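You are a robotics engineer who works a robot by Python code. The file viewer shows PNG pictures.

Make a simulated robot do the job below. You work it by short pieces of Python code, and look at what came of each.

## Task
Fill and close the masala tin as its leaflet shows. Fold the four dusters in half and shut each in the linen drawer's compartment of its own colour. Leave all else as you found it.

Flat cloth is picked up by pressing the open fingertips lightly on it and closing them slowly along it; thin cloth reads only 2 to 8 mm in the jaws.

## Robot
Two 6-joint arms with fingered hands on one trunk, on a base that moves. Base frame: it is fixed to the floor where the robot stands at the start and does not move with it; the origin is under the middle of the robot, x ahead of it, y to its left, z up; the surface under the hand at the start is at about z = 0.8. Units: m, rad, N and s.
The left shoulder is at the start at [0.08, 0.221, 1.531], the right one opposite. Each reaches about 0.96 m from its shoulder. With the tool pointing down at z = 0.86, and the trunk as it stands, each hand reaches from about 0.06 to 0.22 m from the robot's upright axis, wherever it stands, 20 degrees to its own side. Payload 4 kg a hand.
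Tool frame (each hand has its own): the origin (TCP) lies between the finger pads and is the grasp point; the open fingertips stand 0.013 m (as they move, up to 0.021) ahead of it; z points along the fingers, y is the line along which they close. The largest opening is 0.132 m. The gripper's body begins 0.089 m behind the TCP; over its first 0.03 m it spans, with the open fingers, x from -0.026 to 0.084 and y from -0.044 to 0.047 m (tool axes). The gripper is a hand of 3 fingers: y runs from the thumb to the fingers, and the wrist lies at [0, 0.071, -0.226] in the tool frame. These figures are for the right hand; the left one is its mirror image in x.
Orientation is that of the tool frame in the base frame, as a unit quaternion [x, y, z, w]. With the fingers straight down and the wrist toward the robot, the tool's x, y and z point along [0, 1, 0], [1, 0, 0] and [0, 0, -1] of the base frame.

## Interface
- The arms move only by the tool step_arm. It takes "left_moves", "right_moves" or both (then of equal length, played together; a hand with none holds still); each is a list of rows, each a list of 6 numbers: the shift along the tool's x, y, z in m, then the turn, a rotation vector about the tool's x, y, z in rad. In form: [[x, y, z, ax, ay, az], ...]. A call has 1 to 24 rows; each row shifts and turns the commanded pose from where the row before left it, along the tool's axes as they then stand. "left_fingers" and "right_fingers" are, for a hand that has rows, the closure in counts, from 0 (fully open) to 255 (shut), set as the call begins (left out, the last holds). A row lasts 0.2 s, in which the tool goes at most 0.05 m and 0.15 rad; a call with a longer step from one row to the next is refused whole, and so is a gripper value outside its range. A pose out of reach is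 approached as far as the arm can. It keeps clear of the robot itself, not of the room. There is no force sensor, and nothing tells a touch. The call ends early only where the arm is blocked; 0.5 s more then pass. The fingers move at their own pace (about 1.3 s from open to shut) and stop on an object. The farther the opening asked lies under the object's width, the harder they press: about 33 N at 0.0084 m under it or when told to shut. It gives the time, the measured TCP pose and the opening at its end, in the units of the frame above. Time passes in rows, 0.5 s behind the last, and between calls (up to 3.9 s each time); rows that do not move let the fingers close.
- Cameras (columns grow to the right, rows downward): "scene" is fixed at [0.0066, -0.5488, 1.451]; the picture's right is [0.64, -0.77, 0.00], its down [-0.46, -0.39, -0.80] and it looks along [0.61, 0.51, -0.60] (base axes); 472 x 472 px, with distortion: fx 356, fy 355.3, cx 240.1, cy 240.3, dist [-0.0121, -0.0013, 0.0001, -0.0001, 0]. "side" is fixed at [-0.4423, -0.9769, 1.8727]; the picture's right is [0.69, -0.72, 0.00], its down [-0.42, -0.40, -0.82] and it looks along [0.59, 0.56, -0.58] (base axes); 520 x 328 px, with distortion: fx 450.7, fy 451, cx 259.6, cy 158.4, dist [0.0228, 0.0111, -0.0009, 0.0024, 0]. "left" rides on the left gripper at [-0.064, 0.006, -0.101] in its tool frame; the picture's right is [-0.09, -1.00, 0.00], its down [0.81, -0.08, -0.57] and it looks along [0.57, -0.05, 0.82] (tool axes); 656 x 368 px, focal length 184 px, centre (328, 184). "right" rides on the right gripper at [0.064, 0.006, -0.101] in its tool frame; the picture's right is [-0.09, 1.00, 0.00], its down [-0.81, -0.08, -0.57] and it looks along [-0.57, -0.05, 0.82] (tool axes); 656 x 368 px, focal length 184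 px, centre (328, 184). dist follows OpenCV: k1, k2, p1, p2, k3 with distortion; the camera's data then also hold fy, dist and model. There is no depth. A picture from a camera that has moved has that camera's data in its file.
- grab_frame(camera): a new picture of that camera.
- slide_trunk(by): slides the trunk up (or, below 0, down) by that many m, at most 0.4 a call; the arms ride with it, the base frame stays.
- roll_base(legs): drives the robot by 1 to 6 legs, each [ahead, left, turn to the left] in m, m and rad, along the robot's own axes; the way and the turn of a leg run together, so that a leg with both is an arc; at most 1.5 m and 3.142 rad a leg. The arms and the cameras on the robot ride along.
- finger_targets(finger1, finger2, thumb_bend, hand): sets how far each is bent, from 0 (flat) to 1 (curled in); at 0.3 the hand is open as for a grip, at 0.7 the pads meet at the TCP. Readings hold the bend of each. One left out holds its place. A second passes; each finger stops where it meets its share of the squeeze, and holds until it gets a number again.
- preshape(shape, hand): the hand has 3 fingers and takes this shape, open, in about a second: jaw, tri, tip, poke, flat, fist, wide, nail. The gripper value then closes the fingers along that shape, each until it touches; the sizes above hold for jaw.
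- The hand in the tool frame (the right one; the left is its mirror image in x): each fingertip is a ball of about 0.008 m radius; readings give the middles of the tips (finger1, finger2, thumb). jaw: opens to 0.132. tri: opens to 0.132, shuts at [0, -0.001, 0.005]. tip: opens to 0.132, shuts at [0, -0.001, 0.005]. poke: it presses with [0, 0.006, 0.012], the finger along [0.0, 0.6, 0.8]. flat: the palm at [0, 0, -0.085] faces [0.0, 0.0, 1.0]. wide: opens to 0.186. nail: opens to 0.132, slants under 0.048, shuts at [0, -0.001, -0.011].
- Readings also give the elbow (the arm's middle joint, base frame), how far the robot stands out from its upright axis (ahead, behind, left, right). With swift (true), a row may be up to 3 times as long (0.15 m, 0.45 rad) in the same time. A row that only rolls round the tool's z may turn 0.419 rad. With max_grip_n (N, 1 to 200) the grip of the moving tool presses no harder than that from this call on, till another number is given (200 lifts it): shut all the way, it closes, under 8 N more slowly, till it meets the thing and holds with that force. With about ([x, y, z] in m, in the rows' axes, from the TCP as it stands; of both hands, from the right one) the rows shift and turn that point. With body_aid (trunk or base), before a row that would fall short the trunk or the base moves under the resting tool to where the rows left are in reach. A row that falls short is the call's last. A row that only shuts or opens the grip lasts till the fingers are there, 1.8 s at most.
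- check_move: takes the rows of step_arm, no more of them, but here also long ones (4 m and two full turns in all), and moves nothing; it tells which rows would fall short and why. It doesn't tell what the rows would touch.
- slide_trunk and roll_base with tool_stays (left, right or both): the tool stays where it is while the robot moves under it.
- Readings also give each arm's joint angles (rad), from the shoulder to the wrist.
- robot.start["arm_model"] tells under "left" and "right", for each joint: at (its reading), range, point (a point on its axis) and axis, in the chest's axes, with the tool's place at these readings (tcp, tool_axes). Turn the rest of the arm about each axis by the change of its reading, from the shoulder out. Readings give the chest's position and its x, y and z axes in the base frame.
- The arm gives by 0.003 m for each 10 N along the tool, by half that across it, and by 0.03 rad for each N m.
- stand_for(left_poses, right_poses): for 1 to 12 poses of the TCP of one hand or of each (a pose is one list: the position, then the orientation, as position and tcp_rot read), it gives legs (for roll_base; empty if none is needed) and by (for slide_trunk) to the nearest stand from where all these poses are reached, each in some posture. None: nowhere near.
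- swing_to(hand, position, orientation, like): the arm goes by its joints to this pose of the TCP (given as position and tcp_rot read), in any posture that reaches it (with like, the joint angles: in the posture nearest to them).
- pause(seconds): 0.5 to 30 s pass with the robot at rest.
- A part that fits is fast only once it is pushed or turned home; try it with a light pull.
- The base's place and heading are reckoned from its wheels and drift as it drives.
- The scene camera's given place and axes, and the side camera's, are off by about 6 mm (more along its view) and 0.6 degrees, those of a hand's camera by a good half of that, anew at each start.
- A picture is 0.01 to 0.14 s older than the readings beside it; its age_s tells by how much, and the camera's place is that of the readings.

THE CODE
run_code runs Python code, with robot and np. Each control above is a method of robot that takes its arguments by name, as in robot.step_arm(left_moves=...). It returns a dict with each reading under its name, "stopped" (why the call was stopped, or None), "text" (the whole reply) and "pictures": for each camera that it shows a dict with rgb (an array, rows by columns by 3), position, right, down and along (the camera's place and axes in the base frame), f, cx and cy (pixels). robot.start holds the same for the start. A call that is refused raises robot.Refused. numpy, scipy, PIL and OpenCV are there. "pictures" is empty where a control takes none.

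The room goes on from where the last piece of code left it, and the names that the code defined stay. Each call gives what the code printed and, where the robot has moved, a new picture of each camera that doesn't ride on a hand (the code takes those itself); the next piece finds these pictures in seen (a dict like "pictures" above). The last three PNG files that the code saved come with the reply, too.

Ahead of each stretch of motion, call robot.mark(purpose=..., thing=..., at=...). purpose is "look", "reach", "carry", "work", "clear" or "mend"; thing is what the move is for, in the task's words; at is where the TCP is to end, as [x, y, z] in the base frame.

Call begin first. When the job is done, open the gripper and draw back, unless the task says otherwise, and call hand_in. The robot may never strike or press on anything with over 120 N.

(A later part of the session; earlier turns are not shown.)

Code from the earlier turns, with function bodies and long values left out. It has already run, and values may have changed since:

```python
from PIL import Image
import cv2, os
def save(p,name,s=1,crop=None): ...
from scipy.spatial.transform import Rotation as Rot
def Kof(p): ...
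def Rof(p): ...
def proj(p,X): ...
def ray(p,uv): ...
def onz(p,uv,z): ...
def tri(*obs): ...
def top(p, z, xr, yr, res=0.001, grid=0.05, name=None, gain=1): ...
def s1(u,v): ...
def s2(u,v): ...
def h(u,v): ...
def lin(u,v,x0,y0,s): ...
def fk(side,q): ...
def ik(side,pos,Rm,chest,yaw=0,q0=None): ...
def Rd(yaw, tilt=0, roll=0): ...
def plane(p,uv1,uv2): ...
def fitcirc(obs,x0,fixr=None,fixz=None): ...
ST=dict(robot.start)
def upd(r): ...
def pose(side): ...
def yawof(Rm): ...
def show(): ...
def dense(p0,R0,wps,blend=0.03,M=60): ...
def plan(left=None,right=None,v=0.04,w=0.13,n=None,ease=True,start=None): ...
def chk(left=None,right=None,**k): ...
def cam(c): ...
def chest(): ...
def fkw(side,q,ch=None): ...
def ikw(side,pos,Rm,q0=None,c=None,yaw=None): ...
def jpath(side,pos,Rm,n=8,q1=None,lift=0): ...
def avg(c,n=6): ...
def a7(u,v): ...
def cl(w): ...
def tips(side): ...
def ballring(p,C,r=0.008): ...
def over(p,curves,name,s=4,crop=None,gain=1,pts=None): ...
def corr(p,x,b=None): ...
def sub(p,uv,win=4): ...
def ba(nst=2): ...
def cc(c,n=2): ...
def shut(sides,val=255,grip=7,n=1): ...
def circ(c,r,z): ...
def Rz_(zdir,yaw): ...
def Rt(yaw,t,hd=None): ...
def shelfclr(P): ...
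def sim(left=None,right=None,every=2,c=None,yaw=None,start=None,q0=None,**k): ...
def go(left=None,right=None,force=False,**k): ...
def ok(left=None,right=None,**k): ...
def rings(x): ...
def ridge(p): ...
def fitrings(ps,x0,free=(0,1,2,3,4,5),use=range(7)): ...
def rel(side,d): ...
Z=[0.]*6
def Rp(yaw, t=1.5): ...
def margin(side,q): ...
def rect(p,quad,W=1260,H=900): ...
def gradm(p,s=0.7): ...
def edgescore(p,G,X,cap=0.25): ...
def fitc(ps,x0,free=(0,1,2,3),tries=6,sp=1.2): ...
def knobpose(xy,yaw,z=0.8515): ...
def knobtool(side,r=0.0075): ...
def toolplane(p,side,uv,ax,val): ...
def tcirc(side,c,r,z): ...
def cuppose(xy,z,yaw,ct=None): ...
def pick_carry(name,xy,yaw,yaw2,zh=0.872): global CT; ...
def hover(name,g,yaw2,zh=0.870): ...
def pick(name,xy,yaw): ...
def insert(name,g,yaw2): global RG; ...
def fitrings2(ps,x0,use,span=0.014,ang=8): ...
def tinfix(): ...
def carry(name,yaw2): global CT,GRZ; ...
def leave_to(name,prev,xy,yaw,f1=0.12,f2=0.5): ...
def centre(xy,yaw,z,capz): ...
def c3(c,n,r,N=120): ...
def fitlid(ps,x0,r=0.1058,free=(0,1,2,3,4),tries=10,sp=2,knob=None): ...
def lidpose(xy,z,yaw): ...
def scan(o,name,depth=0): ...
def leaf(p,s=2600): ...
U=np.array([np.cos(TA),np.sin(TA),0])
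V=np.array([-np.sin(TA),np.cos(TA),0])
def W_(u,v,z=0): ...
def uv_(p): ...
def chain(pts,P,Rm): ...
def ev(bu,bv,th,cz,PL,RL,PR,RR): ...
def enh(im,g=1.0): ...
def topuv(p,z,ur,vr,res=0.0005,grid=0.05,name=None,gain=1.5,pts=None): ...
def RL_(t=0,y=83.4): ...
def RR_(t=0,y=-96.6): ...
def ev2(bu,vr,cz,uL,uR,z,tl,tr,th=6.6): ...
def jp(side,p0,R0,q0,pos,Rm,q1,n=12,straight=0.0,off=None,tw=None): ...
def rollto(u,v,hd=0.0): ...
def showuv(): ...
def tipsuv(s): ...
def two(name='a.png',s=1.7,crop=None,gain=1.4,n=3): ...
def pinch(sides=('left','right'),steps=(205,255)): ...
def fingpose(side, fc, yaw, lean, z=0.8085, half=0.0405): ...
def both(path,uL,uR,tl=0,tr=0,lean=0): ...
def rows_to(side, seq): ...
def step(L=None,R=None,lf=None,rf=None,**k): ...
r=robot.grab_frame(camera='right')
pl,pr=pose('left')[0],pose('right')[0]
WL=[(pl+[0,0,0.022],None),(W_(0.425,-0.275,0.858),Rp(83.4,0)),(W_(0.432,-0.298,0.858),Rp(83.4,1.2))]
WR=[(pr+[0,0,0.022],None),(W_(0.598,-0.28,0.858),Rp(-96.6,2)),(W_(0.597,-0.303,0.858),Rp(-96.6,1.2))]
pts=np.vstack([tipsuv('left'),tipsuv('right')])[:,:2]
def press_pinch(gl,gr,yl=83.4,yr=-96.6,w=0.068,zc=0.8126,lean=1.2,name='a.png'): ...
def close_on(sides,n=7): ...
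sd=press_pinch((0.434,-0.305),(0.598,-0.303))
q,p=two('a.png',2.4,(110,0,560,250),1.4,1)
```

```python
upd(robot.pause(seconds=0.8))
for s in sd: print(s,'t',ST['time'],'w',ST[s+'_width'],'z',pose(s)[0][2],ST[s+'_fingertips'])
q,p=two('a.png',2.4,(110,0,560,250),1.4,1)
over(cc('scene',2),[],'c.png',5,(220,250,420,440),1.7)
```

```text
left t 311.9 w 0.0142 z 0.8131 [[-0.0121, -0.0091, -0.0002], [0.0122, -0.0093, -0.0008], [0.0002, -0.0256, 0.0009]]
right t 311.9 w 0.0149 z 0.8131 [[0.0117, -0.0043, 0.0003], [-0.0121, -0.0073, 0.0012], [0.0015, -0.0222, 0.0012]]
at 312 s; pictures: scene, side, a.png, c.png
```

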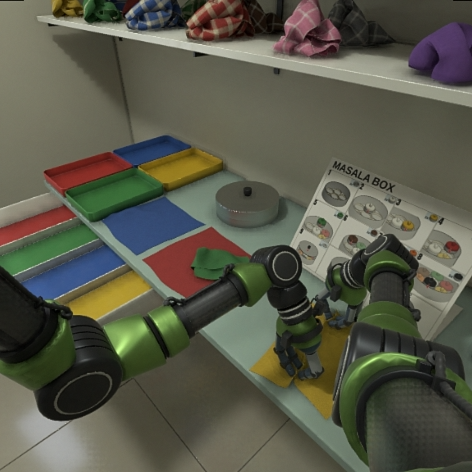

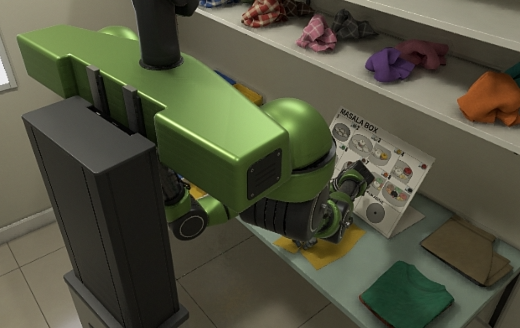

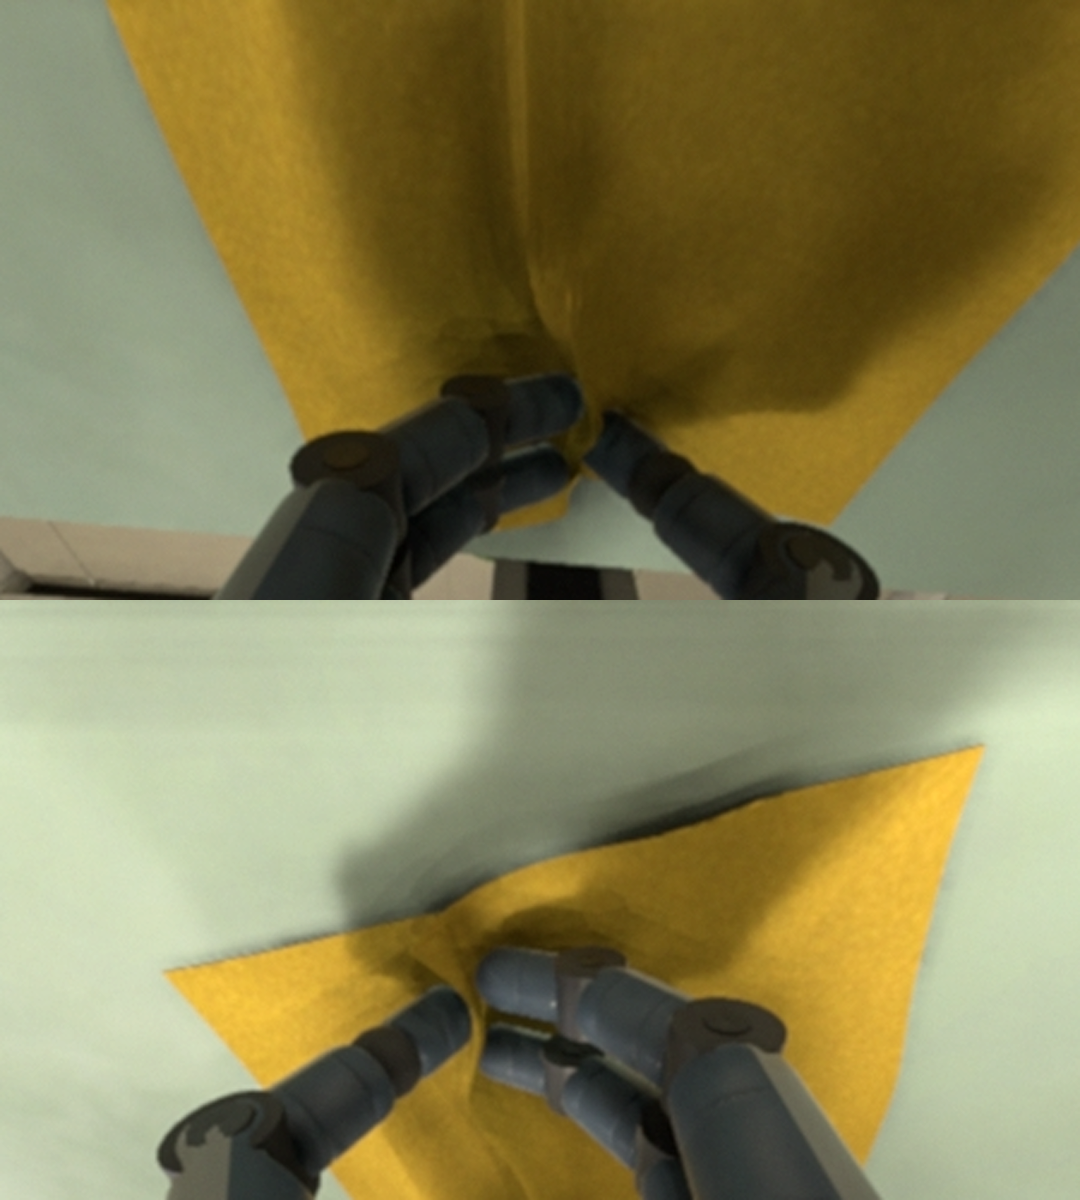

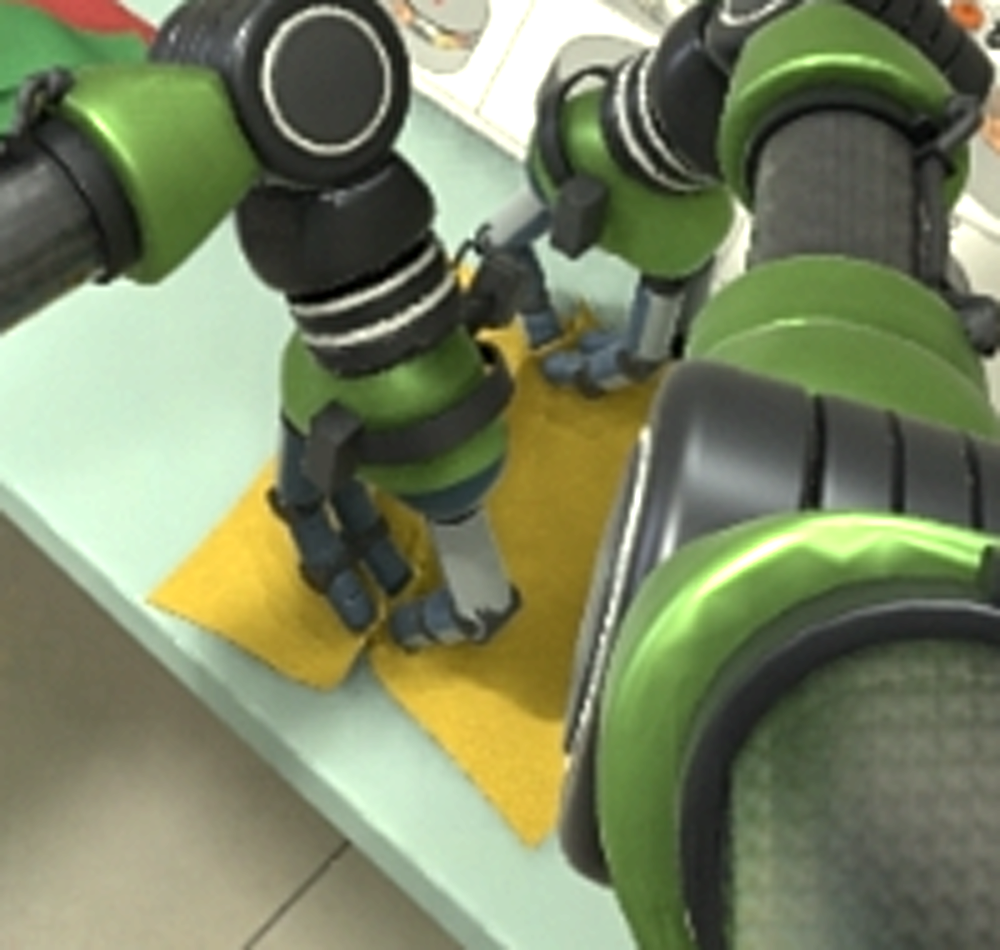

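```python
def pinchpt(s):
    T=np.array(ST[s+'_fingertips']);return np.array([0,(T[0,1]+T[1,1])/4+T[2,1]/2,T[:,2].mean()])
pl,pr=uv_(pose('left')[0]),uv_(pose('right')[0]);print(pl,pr,pinchpt('left'),pinchpt('right'))
WL=[(W_(pl[0],pl[1]+0.002,0.83),None),(W_(0.43,-0.305,0.89),RL_(2)),(W_(0.405,-0.33,0.945),RL_(5))]
WR=[(W_(pr[0],pr[1]-0.002,0.83),None),(W_(0.596,-0.333,0.89),RR_(2)),(W_(0.573,-0.36,0.945),RR_(6))]
robot.mark(purpose='work',thing='yellow duster (fold in half)',at=WL[-1][0].tolist())
go(WL,WR,v=0.02);showuv();print(ST['left_fingertips'],ST['right_fingertips'])
q,p=two('a.png',1.7,None,1.4,1)
over(cc('scene',2),[],'c.png',5,(240,240,440,430),1.7)
```

```text
[ 0.4343 -0.3041  0.8131] [ 0.5979 -0.3031  0.8131] [ 0.     -0.0174 -0.    ] [ 0.     -0.014   0.0009]
left 9 rows; at [ 0.3624 -0.3746  0.9445] err mm [-2.  -0.2 -0.5] deg 0.2 w 0.0143
right 9 rows; at [ 0.5262 -0.4226  0.9433] err mm [-1.6  0.9 -1.7] deg 0.2 w 0.0112
left uv [ 0.4031 -0.3305  0.9445] yaw 83.6 z [ 0.09 -0.01 -1.  ] w 0.0143 q [-0.33  0.1   1.98  0.68 -1.77  1.99]
right uv [ 0.5713 -0.3593  0.9433] yaw -96.4 z [ 0.11 -0.01 -0.99] w 0.0112 q [-0.23  0.44  1.5   0.61 -1.56  2.01]
[[-0.0121, -0.0091, -0.0002], [0.0122, -0.0093, -0.0008], [0.0002, -0.0256, 0.0009]] [[0.0118, -0.0052, 0.001], [-0.0124, -0.0094, 0.0005], [-0.0002, -0.0201, 0.0011]]
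at 315 s; pictures: scene, side, a.png, c.png
```

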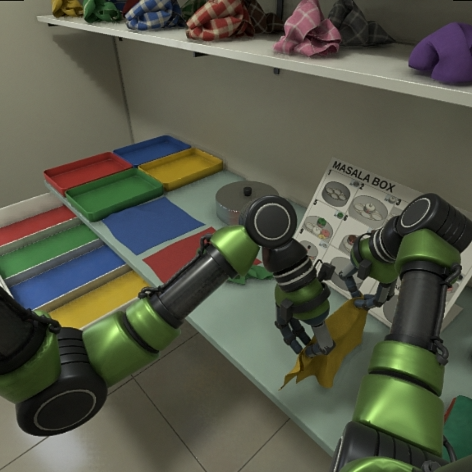

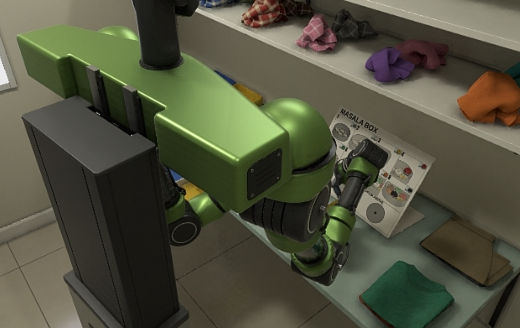

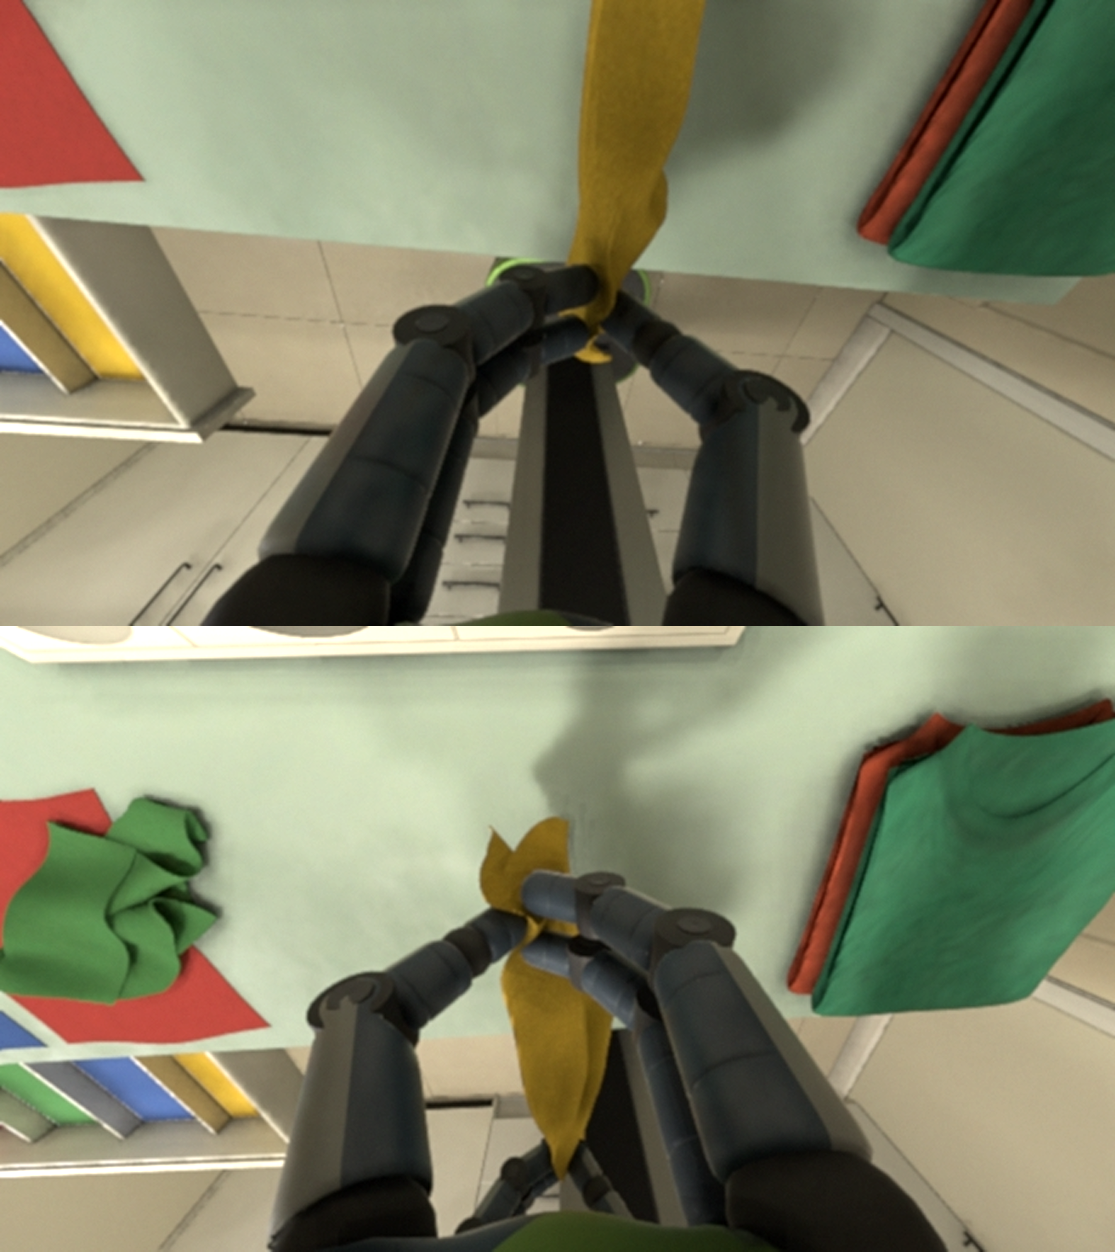

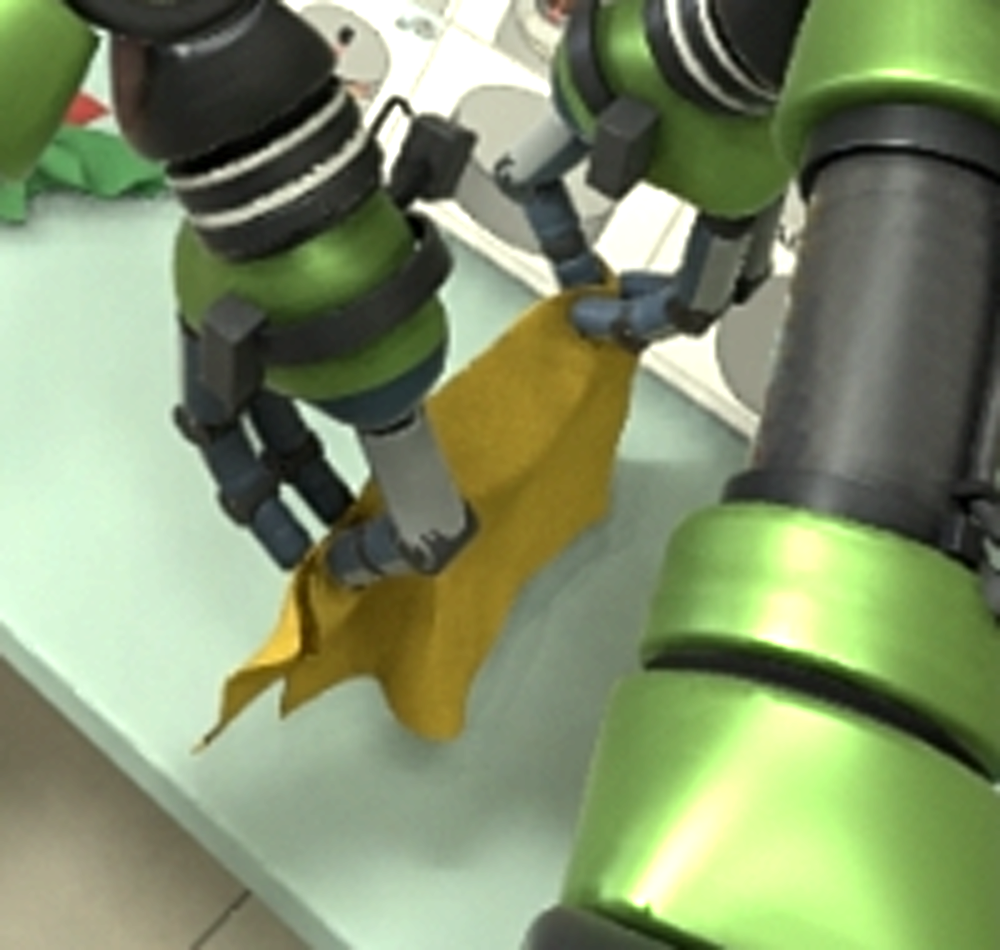

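```python
def hold2(uc,v,z,tl=0,tr=0,lean=0,sp=None):
    # poses that put the two pinch points on a line along u, centred on uc; lean>0: wrists lead toward +v
    sp=SP if sp is None else sp;Rl=Rot.from_rotvec(-U*np.radians(lean)).as_matrix()
    a,b=Rl@RL_(tl),Rl@RR_(tr)
    return (W_(uc-sp/2,v,z)-a@PP['left'],a),(W_(uc+sp/2,v,z)-b@PP['right'],b)
def path2(L):
    P=[hold2(*x) for x in L];return [x[0] for x in P],[x[1] for x in P]
PP={s:pinchpt(s) for s in('left','right')};SP=0.168
print(hold2(0.2,0,0.8,0,0,20)[0][1][:,2]@V)
bv=uv_(ST['robot x, y, heading'][:2])[1]
WL,WR=path2([(0.40,bv+0.04,0.95,6,10),(0.28,bv-0.01,0.935,4,13),(0.225,bv-0.035,0.895,0,15)])
sim(WL,WR,every=4);print(ok(WL,WR,v=0.04))
robot.mark(purpose='carry',thing='yellow duster',at=W_(0.14,0.29,0.715).tolist())
go(WL,WR,v=0.04);showuv()
rollto(-0.06,0.135);showuv();print(ST['left_fingertips'],ST['right_fingertips'])
q,p=two('a.png',1.7,None,1.4,1)
Image.fromarray(np.hstack([over(cc('scene',1),[],None,4,(0,180,200,400),1.7),over(cc('side',1),[],None,5.5,(80,120,220,280),1.7)])).save('c.png')
```

```text
-0.34202014332566866
l 0 [ 0.362 -0.375  0.944] q [-0.33  0.1   1.96  0.68 -1.77  1.98] e 0.000 wr [ 0.35 -0.3   1.17] el [ 0.05 -0.21  1.04] shelf 0.280
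l 4 [ 0.234 -0.4    0.945] q [-0.55 -0.18  2.27  0.6  -1.67  2.15] e 0.000 wr [ 0.22 -0.33  1.17] el [-0.05 -0.17  1.03] shelf 0.396
l 8 [ 0.103 -0.439  0.903] q [-0.97 -0.38  2.31  0.45 -1.38  2.44] e 0.000 wr [ 0.11 -0.37  1.13] el [-0.09 -0.1   1.05] shelf 0.511
l 9 [ 0.091 -0.443  0.895] q [-1.01 -0.39  2.29  0.44 -1.35  2.47] e 0.000 wr [ 0.1  -0.37  1.12] el [-0.08 -0.09  1.05] shelf 0.522
r 0 [ 0.526 -0.423  0.943] q [-0.24  0.45  1.47  0.61 -1.55  2.  ] e 0.000 wr [ 0.49 -0.49  1.17] el [ 0.17 -0.57  1.09] shelf 0.155
r 4 [ 0.397 -0.45   0.946] q [-0.27  0.07  2.01  0.56 -1.6   2.06] e 0.000 wr [ 0.35 -0.52  1.17] el [ 0.04 -0.61  1.04] shelf 0.263
r 8 [ 0.266 -0.489  0.904] q [-0.29 -0.38  2.29  0.54 -1.4   1.95] e 0.000 wr [ 0.2  -0.55  1.12] el [-0.12 -0.66  1.04] shelf 0.407
r 9 [ 0.254 -0.493  0.896] q [-0.3  -0.43  2.29  0.54 -1.36  1.93] e 0.000 wr [ 0.19 -0.56  1.11] el [-0.13 -0.66  1.05] shelf 0.423
arm-arm [0.16 0.16 0.16 0.16 0.16 0.16 0.15 0.15 0.15 0.14]
every row is in reach
left 9 rows; at [ 0.0912 -0.4415  0.8941] err mm [ 0.5  1.3 -0.9] deg 0.3 w 0.0143
right 9 rows; at [ 0.2541 -0.4936  0.8959] err mm [ 0.3 -0.6  0.1] deg 0.2 w 0.0109
left uv [ 0.1413 -0.4281  0.8941] yaw 83.5 z [ 0. -0. -1.] w 0.0143 q [-1.01 -0.39  2.29  0.44 -1.35  2.47]
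right uv [ 0.3091 -0.4611  0.8959] yaw -96.5 z [ 0.26 -0.03 -0.97] w 0.0109 q [-0.29 -0.44  2.3   0.54 -1.36  1.92]
base uv [-0.0548  0.1353] 0.037 None t 321.3
left uv [0.1406 0.1192 0.8945] yaw 84.7 z [ 0. -0. -1.] w 0.0143 q [-1.01 -0.39  2.29  0.44 -1.35  2.47]
right uv [0.3058 0.0905 0.8961] yaw -95.1 z [ 0.26 -0.02 -0.97] w 0.0109 q [-0.29 -0.44  2.3   0.54 -1.36  1.92]
[[-0.0121, -0.0091, -0.0002], [0.0122, -0.0093, -0.0008], [0.0002, -0.0256, 0.0009]] [[0.0118, -0.0052, 0.001], [-0.0124, -0.0094, 0.0005], [-0.0002, -0.0201, 0.0011]]
at 322 s; pictures: scene, side, a.png, c.png
```

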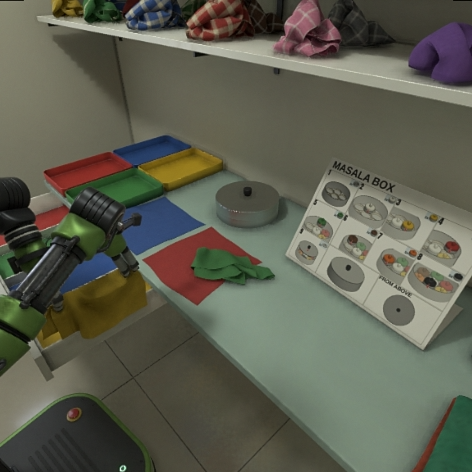

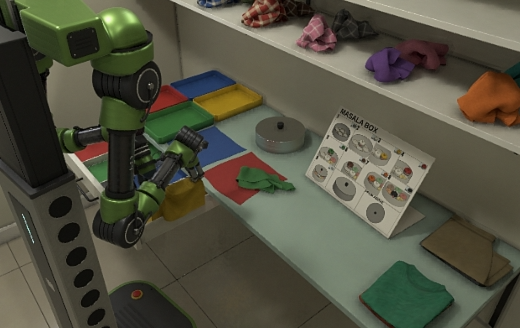

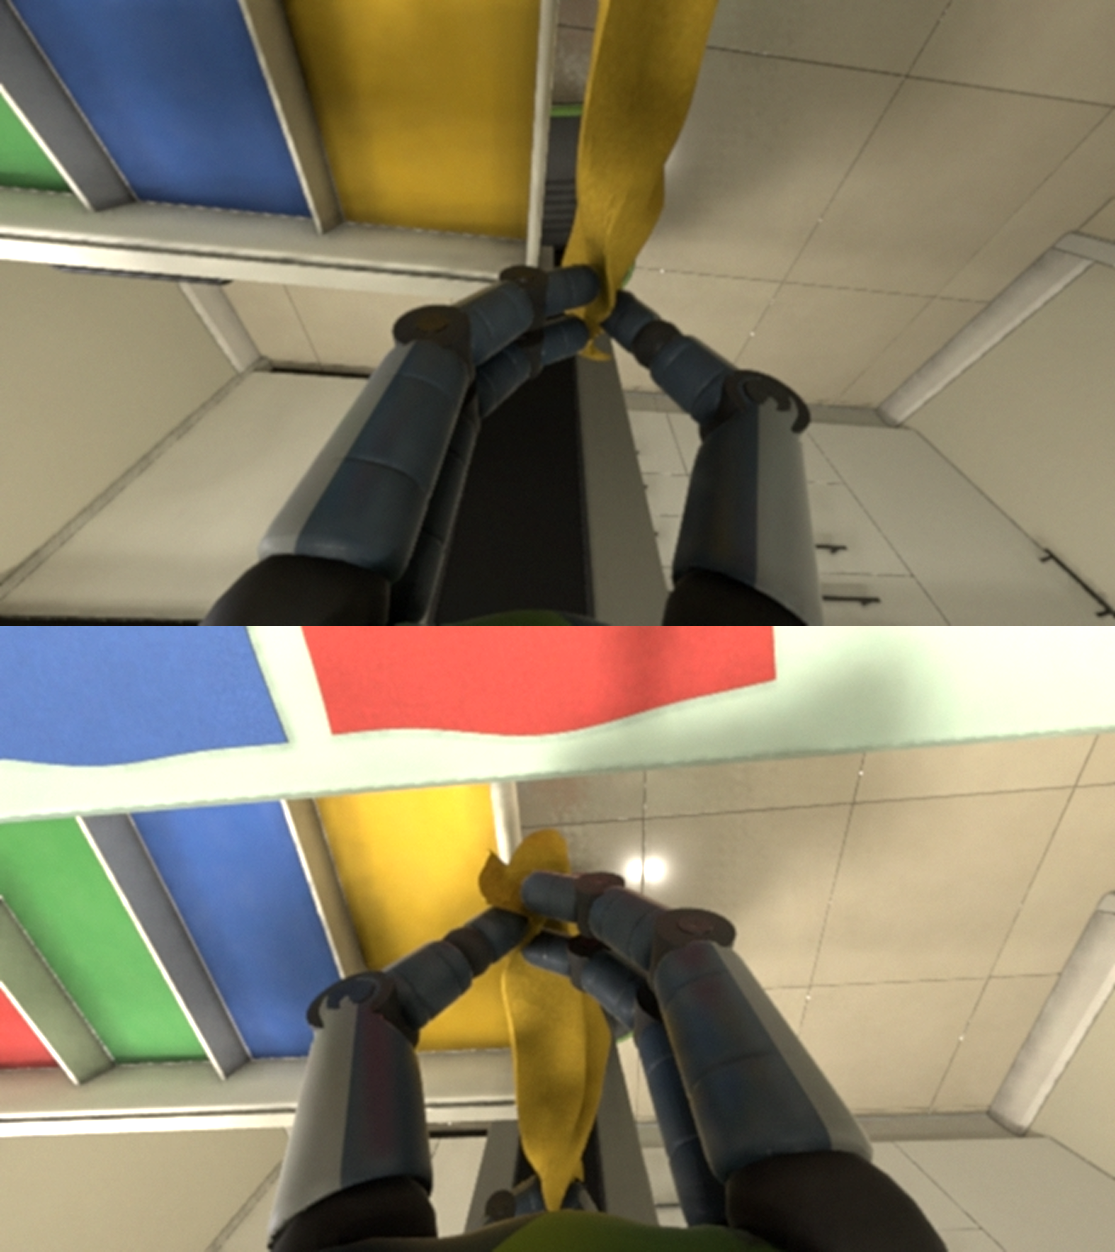

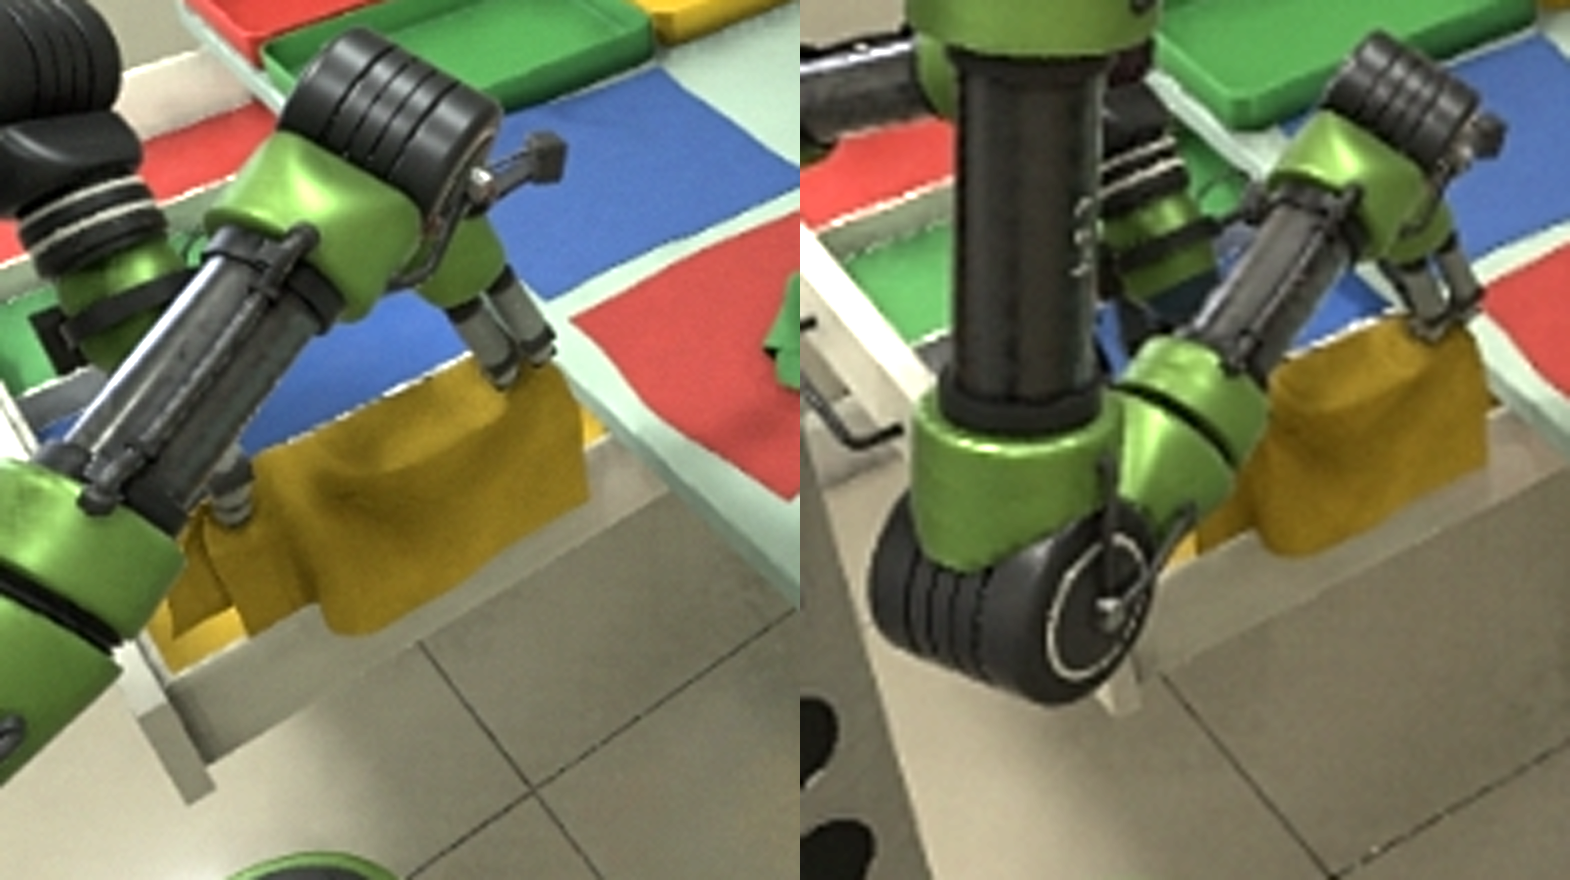

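```python
FZ=0.693;DVS=[0.322,0.509,0.697];UF=0.081
def drawer(du=0,dv=0):
    C=[]
    for v in DVS:
        C.append(np.array([W_(UF+du,v+dv,FZ),W_(UF+du,v+dv,0.727),W_(0.375+du,v+dv,0.727)]))
        C.append(np.array([W_(UF+du,v+dv,FZ),W_(0.375+du,v+dv,FZ)]))
    for v in (0.137,0.882): C.append(np.array([W_(UF+du,v+dv,FZ),W_(UF+du,v+dv,0.758),W_(0.375+du,v+dv,0.758)]))
    C.append(np.array([W_(UF+du,v+dv,FZ) for v in np.linspace(0.137,0.882,12)]))
    C.append(np.array([W_(0.375+du,v+dv,0.8) for v in np.linspace(-0.1,0.9,20)]))
    return [np.vstack([np.linspace(c[i],c[i+1],6) for i in range(len(c)-1)]) for c in C]
Image.fromarray(np.vstack([over(q,drawer(),None,2.6,(0,0,440,220),1.4),over(p,drawer(),None,2.6,(0,60,440,320),1.2)])).save('a.png')
a=cc('scene',2);b=cc('side',2)
for nm,px in (('R half near corner',(250,635)),('R half far corner',(588,500)),('L half near corner',(172,640)),('R half bulge',(350,635))):
    d=ray(a,lin(*px,0,180,4))[0];c=a['position'];print(nm,[uv_(c+d*(v-c@V)/(d@V)).round(3) for v in (0.08,0.10,0.12)])
print(uv_(tri((a,lin(588,500,0,180,4)),(p,lin(568,845-626,0,0,1.7)))[0]))
```

```text
R half near corner [array([0.117, 0.08 , 0.819]), array([0.119, 0.1  , 0.798]), array([0.121, 0.12 , 0.778])]
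R half far corner [array([0.321, 0.08 , 0.776]), array([0.33 , 0.1  , 0.754]), array([0.338, 0.12 , 0.732])]
L half near corner [array([0.084, 0.08 , 0.844]), array([0.085, 0.1  , 0.824]), array([0.085, 0.12 , 0.805])]
R half bulge [array([0.163, 0.08 , 0.778]), array([0.167, 0.1  , 0.757]), array([0.17 , 0.12 , 0.735])]
[0.3238 0.0867 0.7685]
at 322 s; pictures: a.png
```

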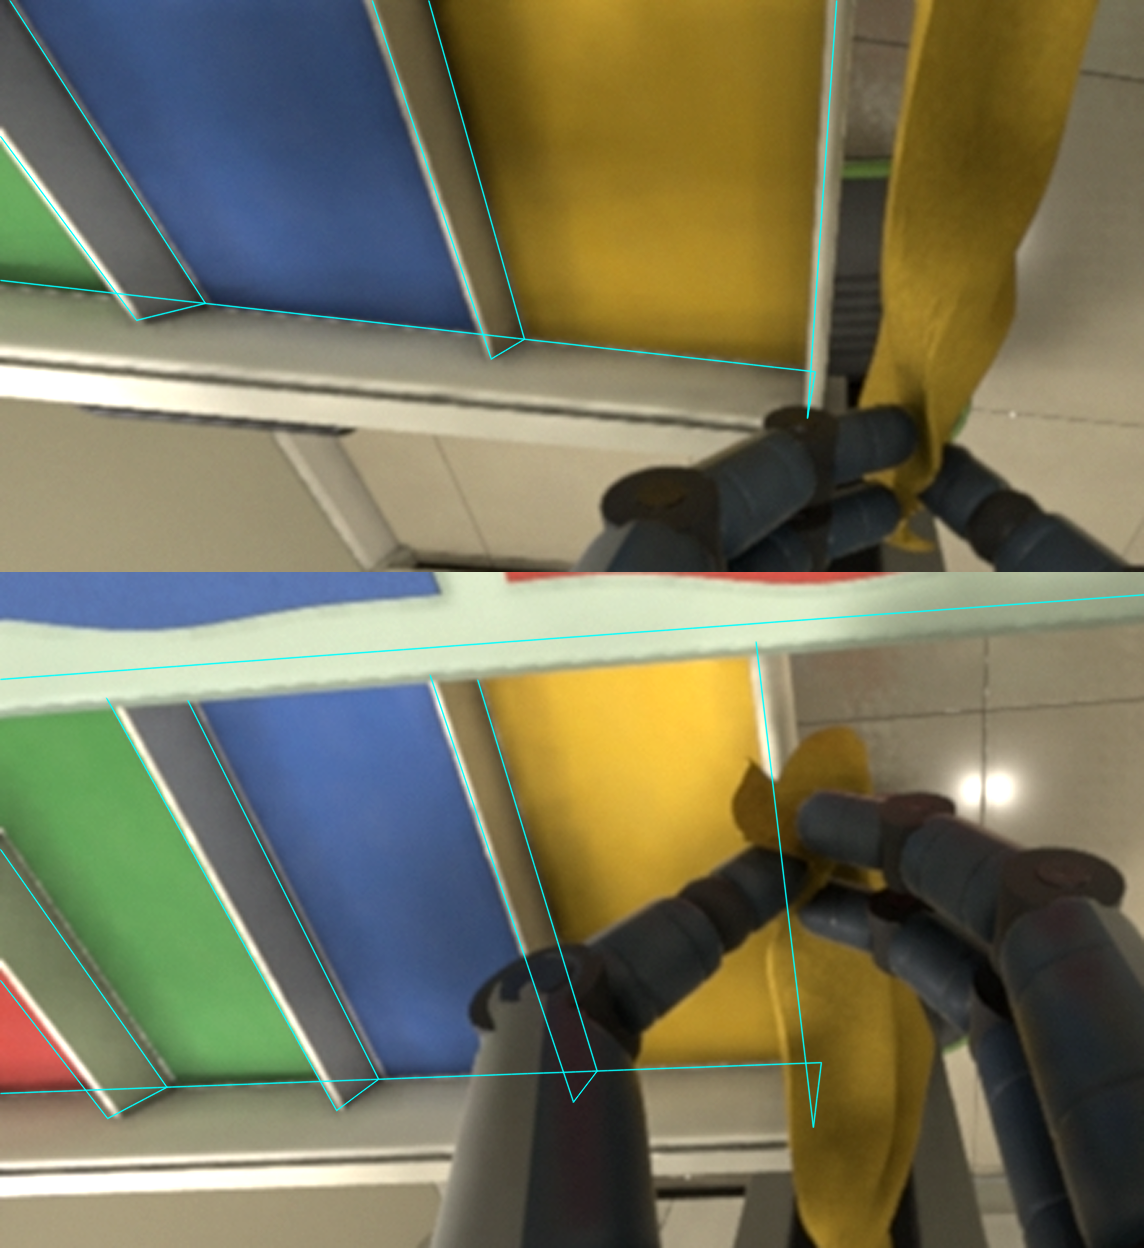

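```python
PP={s:pinchpt(s) for s in('left','right')}
uc=0.232
WL,WR=path2([(uc,v,z,0,17) for v,z in [(0.094,0.848),(0.118,0.822),(0.17,0.80),(0.215,0.773),(0.245,0.746),(0.265,0.724),(0.273,0.7145)]])
print(ok(WL,WR,v=0.02))
robot.mark(purpose='carry',thing='yellow duster',at=WL[-1][0].tolist())
go(WL,WR,v=0.02);showuv();print(ST['left_fingertips'],ST['right_fingertips'])
q,p=two('a.png',1.7,None,1.5,1)
Image.fromarray(np.hstack([over(cc('scene',1),[],None,4,(0,180,200,400),1.7),over(cc('side',1),[],None,5.5,(80,120,220,280),1.7)])).save('c.png')
```

```text
every row is in reach
left 16 rows; at [0.1799 0.2738 0.7144] err mm [-0.5  2.3 -0.1] deg 0.3 w 0.0143
right 16 rows; at [0.3453 0.2213 0.7142] err mm [ 1.8  0.  -1.1] deg 0.3 w 0.0108
left uv [0.1472 0.2927 0.7144] yaw 83.6 z [-0. -0. -1.] w 0.0143 q [-0.16 -0.54  1.85  0.72 -1.36  1.4 ]
right uv [0.3176 0.2595 0.7142] yaw -96.4 z [ 0.29 -0.04 -0.96] w 0.0108 q [-0.78 -0.11  1.5   0.32 -0.7   2.22]
[[-0.0121, -0.0091, -0.0002], [0.0122, -0.0093, -0.0008], [0.0002, -0.0256, 0.0009]] [[0.0118, -0.0052, 0.001], [-0.0124, -0.0094, 0.0005], [-0.0002, -0.0201, 0.0011]]
at 326 s; pictures: scene, side, a.png, c.png
```

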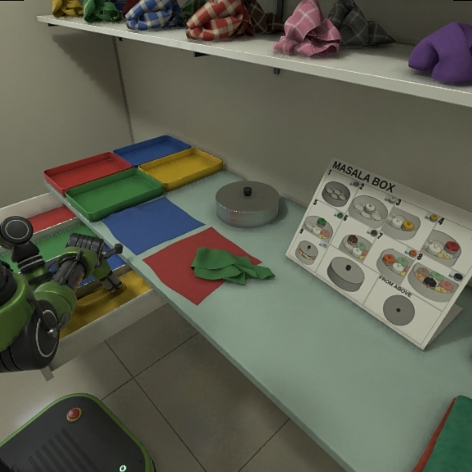

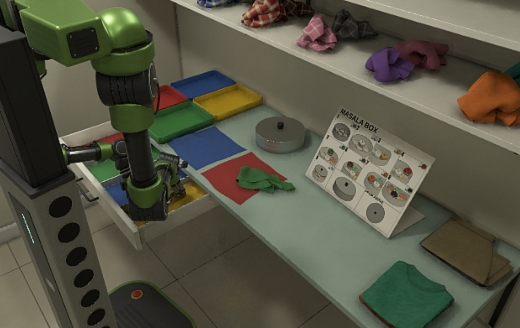

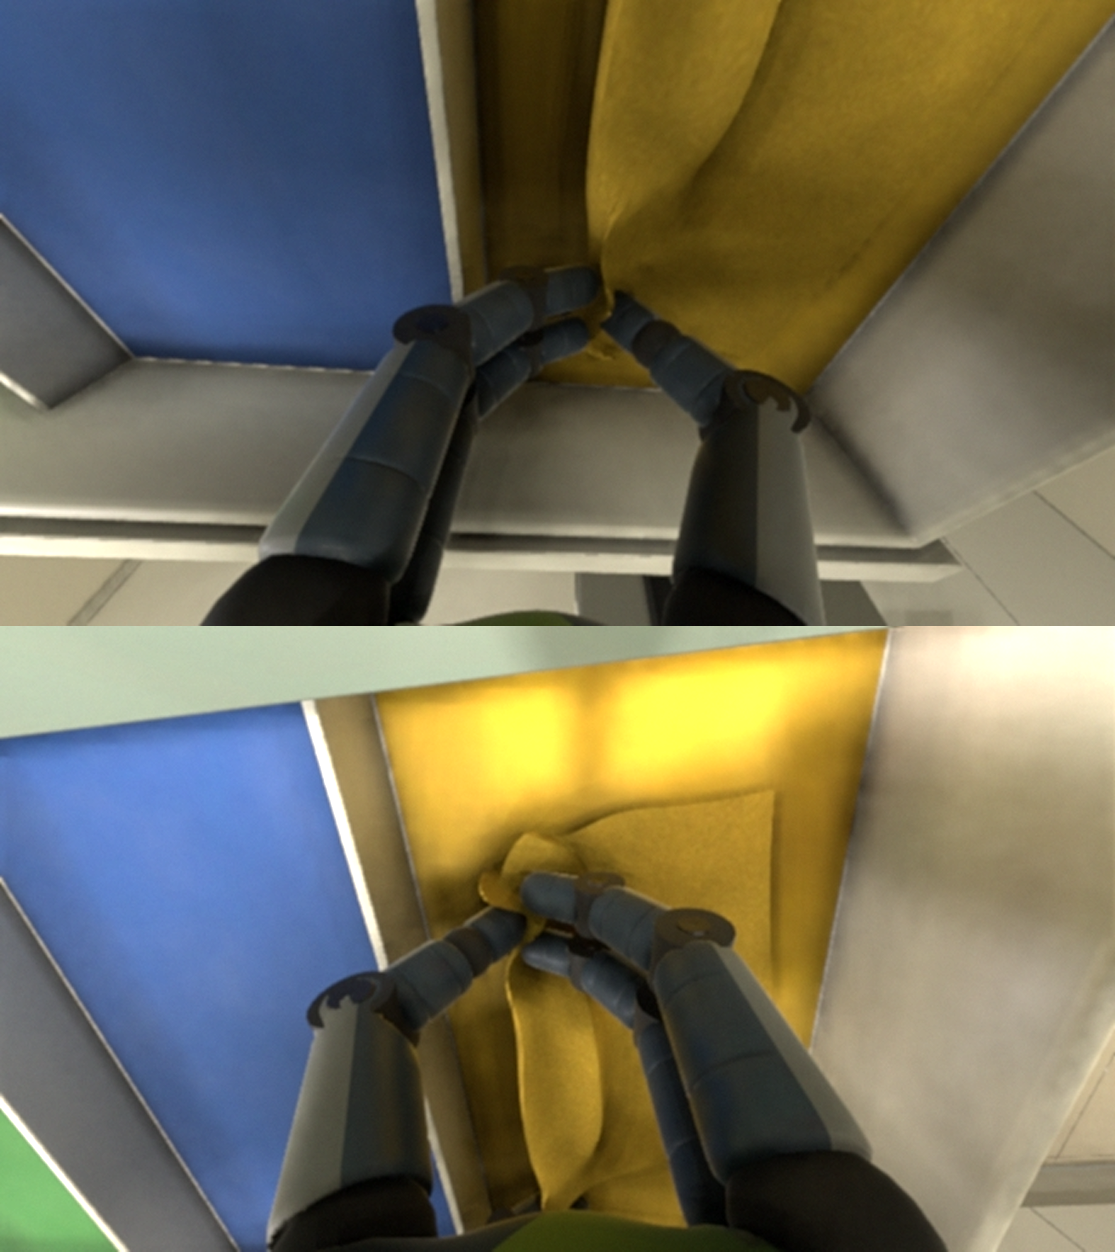

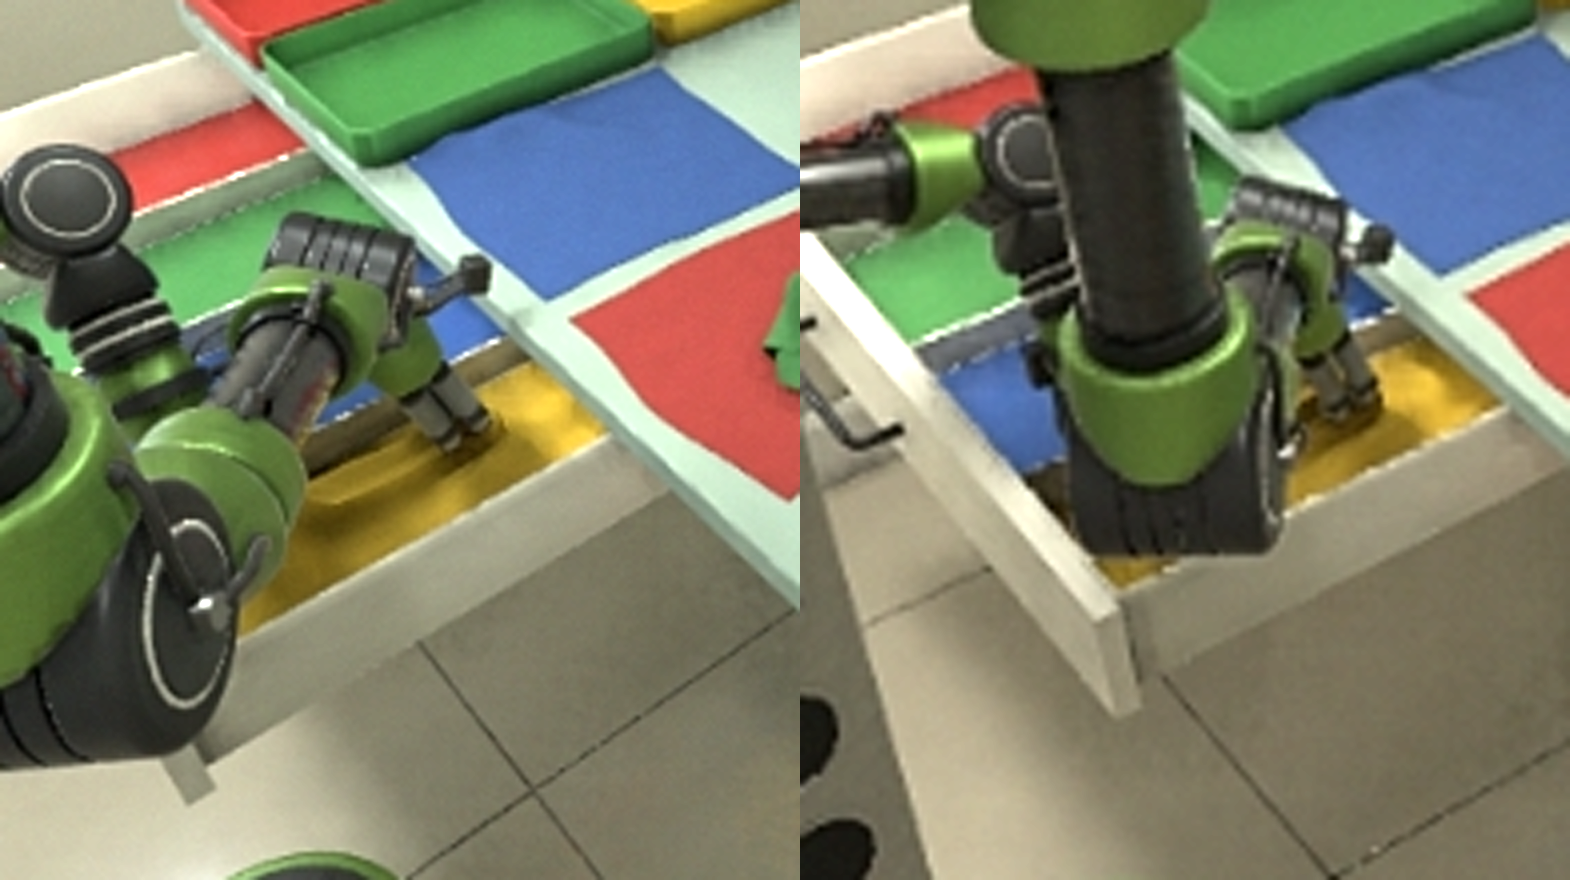

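```python
robot.mark(purpose='clear',thing='yellow duster',at=W_(0.147,0.27,0.84).tolist())
step([W_(0,0,0),W_(0,-0.001,0.001),W_(0,0,0.006),W_(0,0,0.016),W_(0,-0.006,0.03),W_(0.004,-0.015,0.035),W_(0.004,-0.012,0.025)],
     [W_(0,0,0),W_(0,0.003,0.001),W_(0,0.005,0.006),W_(0,0.002,0.016),W_(0,-0.002,0.03),W_(0,-0.008,0.035),W_(0,-0.006,0.025)],lf=cl(0.021),rf=cl(0.021))
showuv()
q,p=cc('left',4),cc('right',4);YQ,YP=q,p
def enh2(im,lo=2,hi=98):
    f=im.astype(float);g=f.mean(2);bl=cv2.GaussianBlur(g,(0,0),25);r=np.clip(0.55+2.2*(g-bl)/(bl+8),0,1)
    return np.clip(f/(g[...,None]+1)*r[...,None]*190,0,255).astype(np.uint8)
Image.fromarray(enh2(topuv(p,0.697,(0.07,0.39),(0.11,0.35),0.0003,grid=0,gain=1))).save('a.png')
Image.fromarray(enh2(topuv(q,0.697,(0.07,0.30),(0.11,0.35),0.0003,grid=0,gain=1))).save('b.png')
Image.fromarray(np.vstack([over(q,[],None,2.4,(130,0,560,220),1.6),over(p,[],None,2.4,(130,50,560,310),1.2)])).save('c.png')
```

```text
left uv [0.155  0.2579 0.8257] yaw 83.5 z [-0. -0. -1.] w 0.0216 q [-0.36 -0.58  2.2   0.69 -1.48  1.76]
right uv [0.3172 0.2537 0.8254] yaw -96.5 z [ 0.29 -0.04 -0.96] w 0.0211 q [-0.77 -0.16  1.88  0.25 -1.01  2.33]
at 329 s; pictures: scene, side, a.png, b.png, c.png
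```

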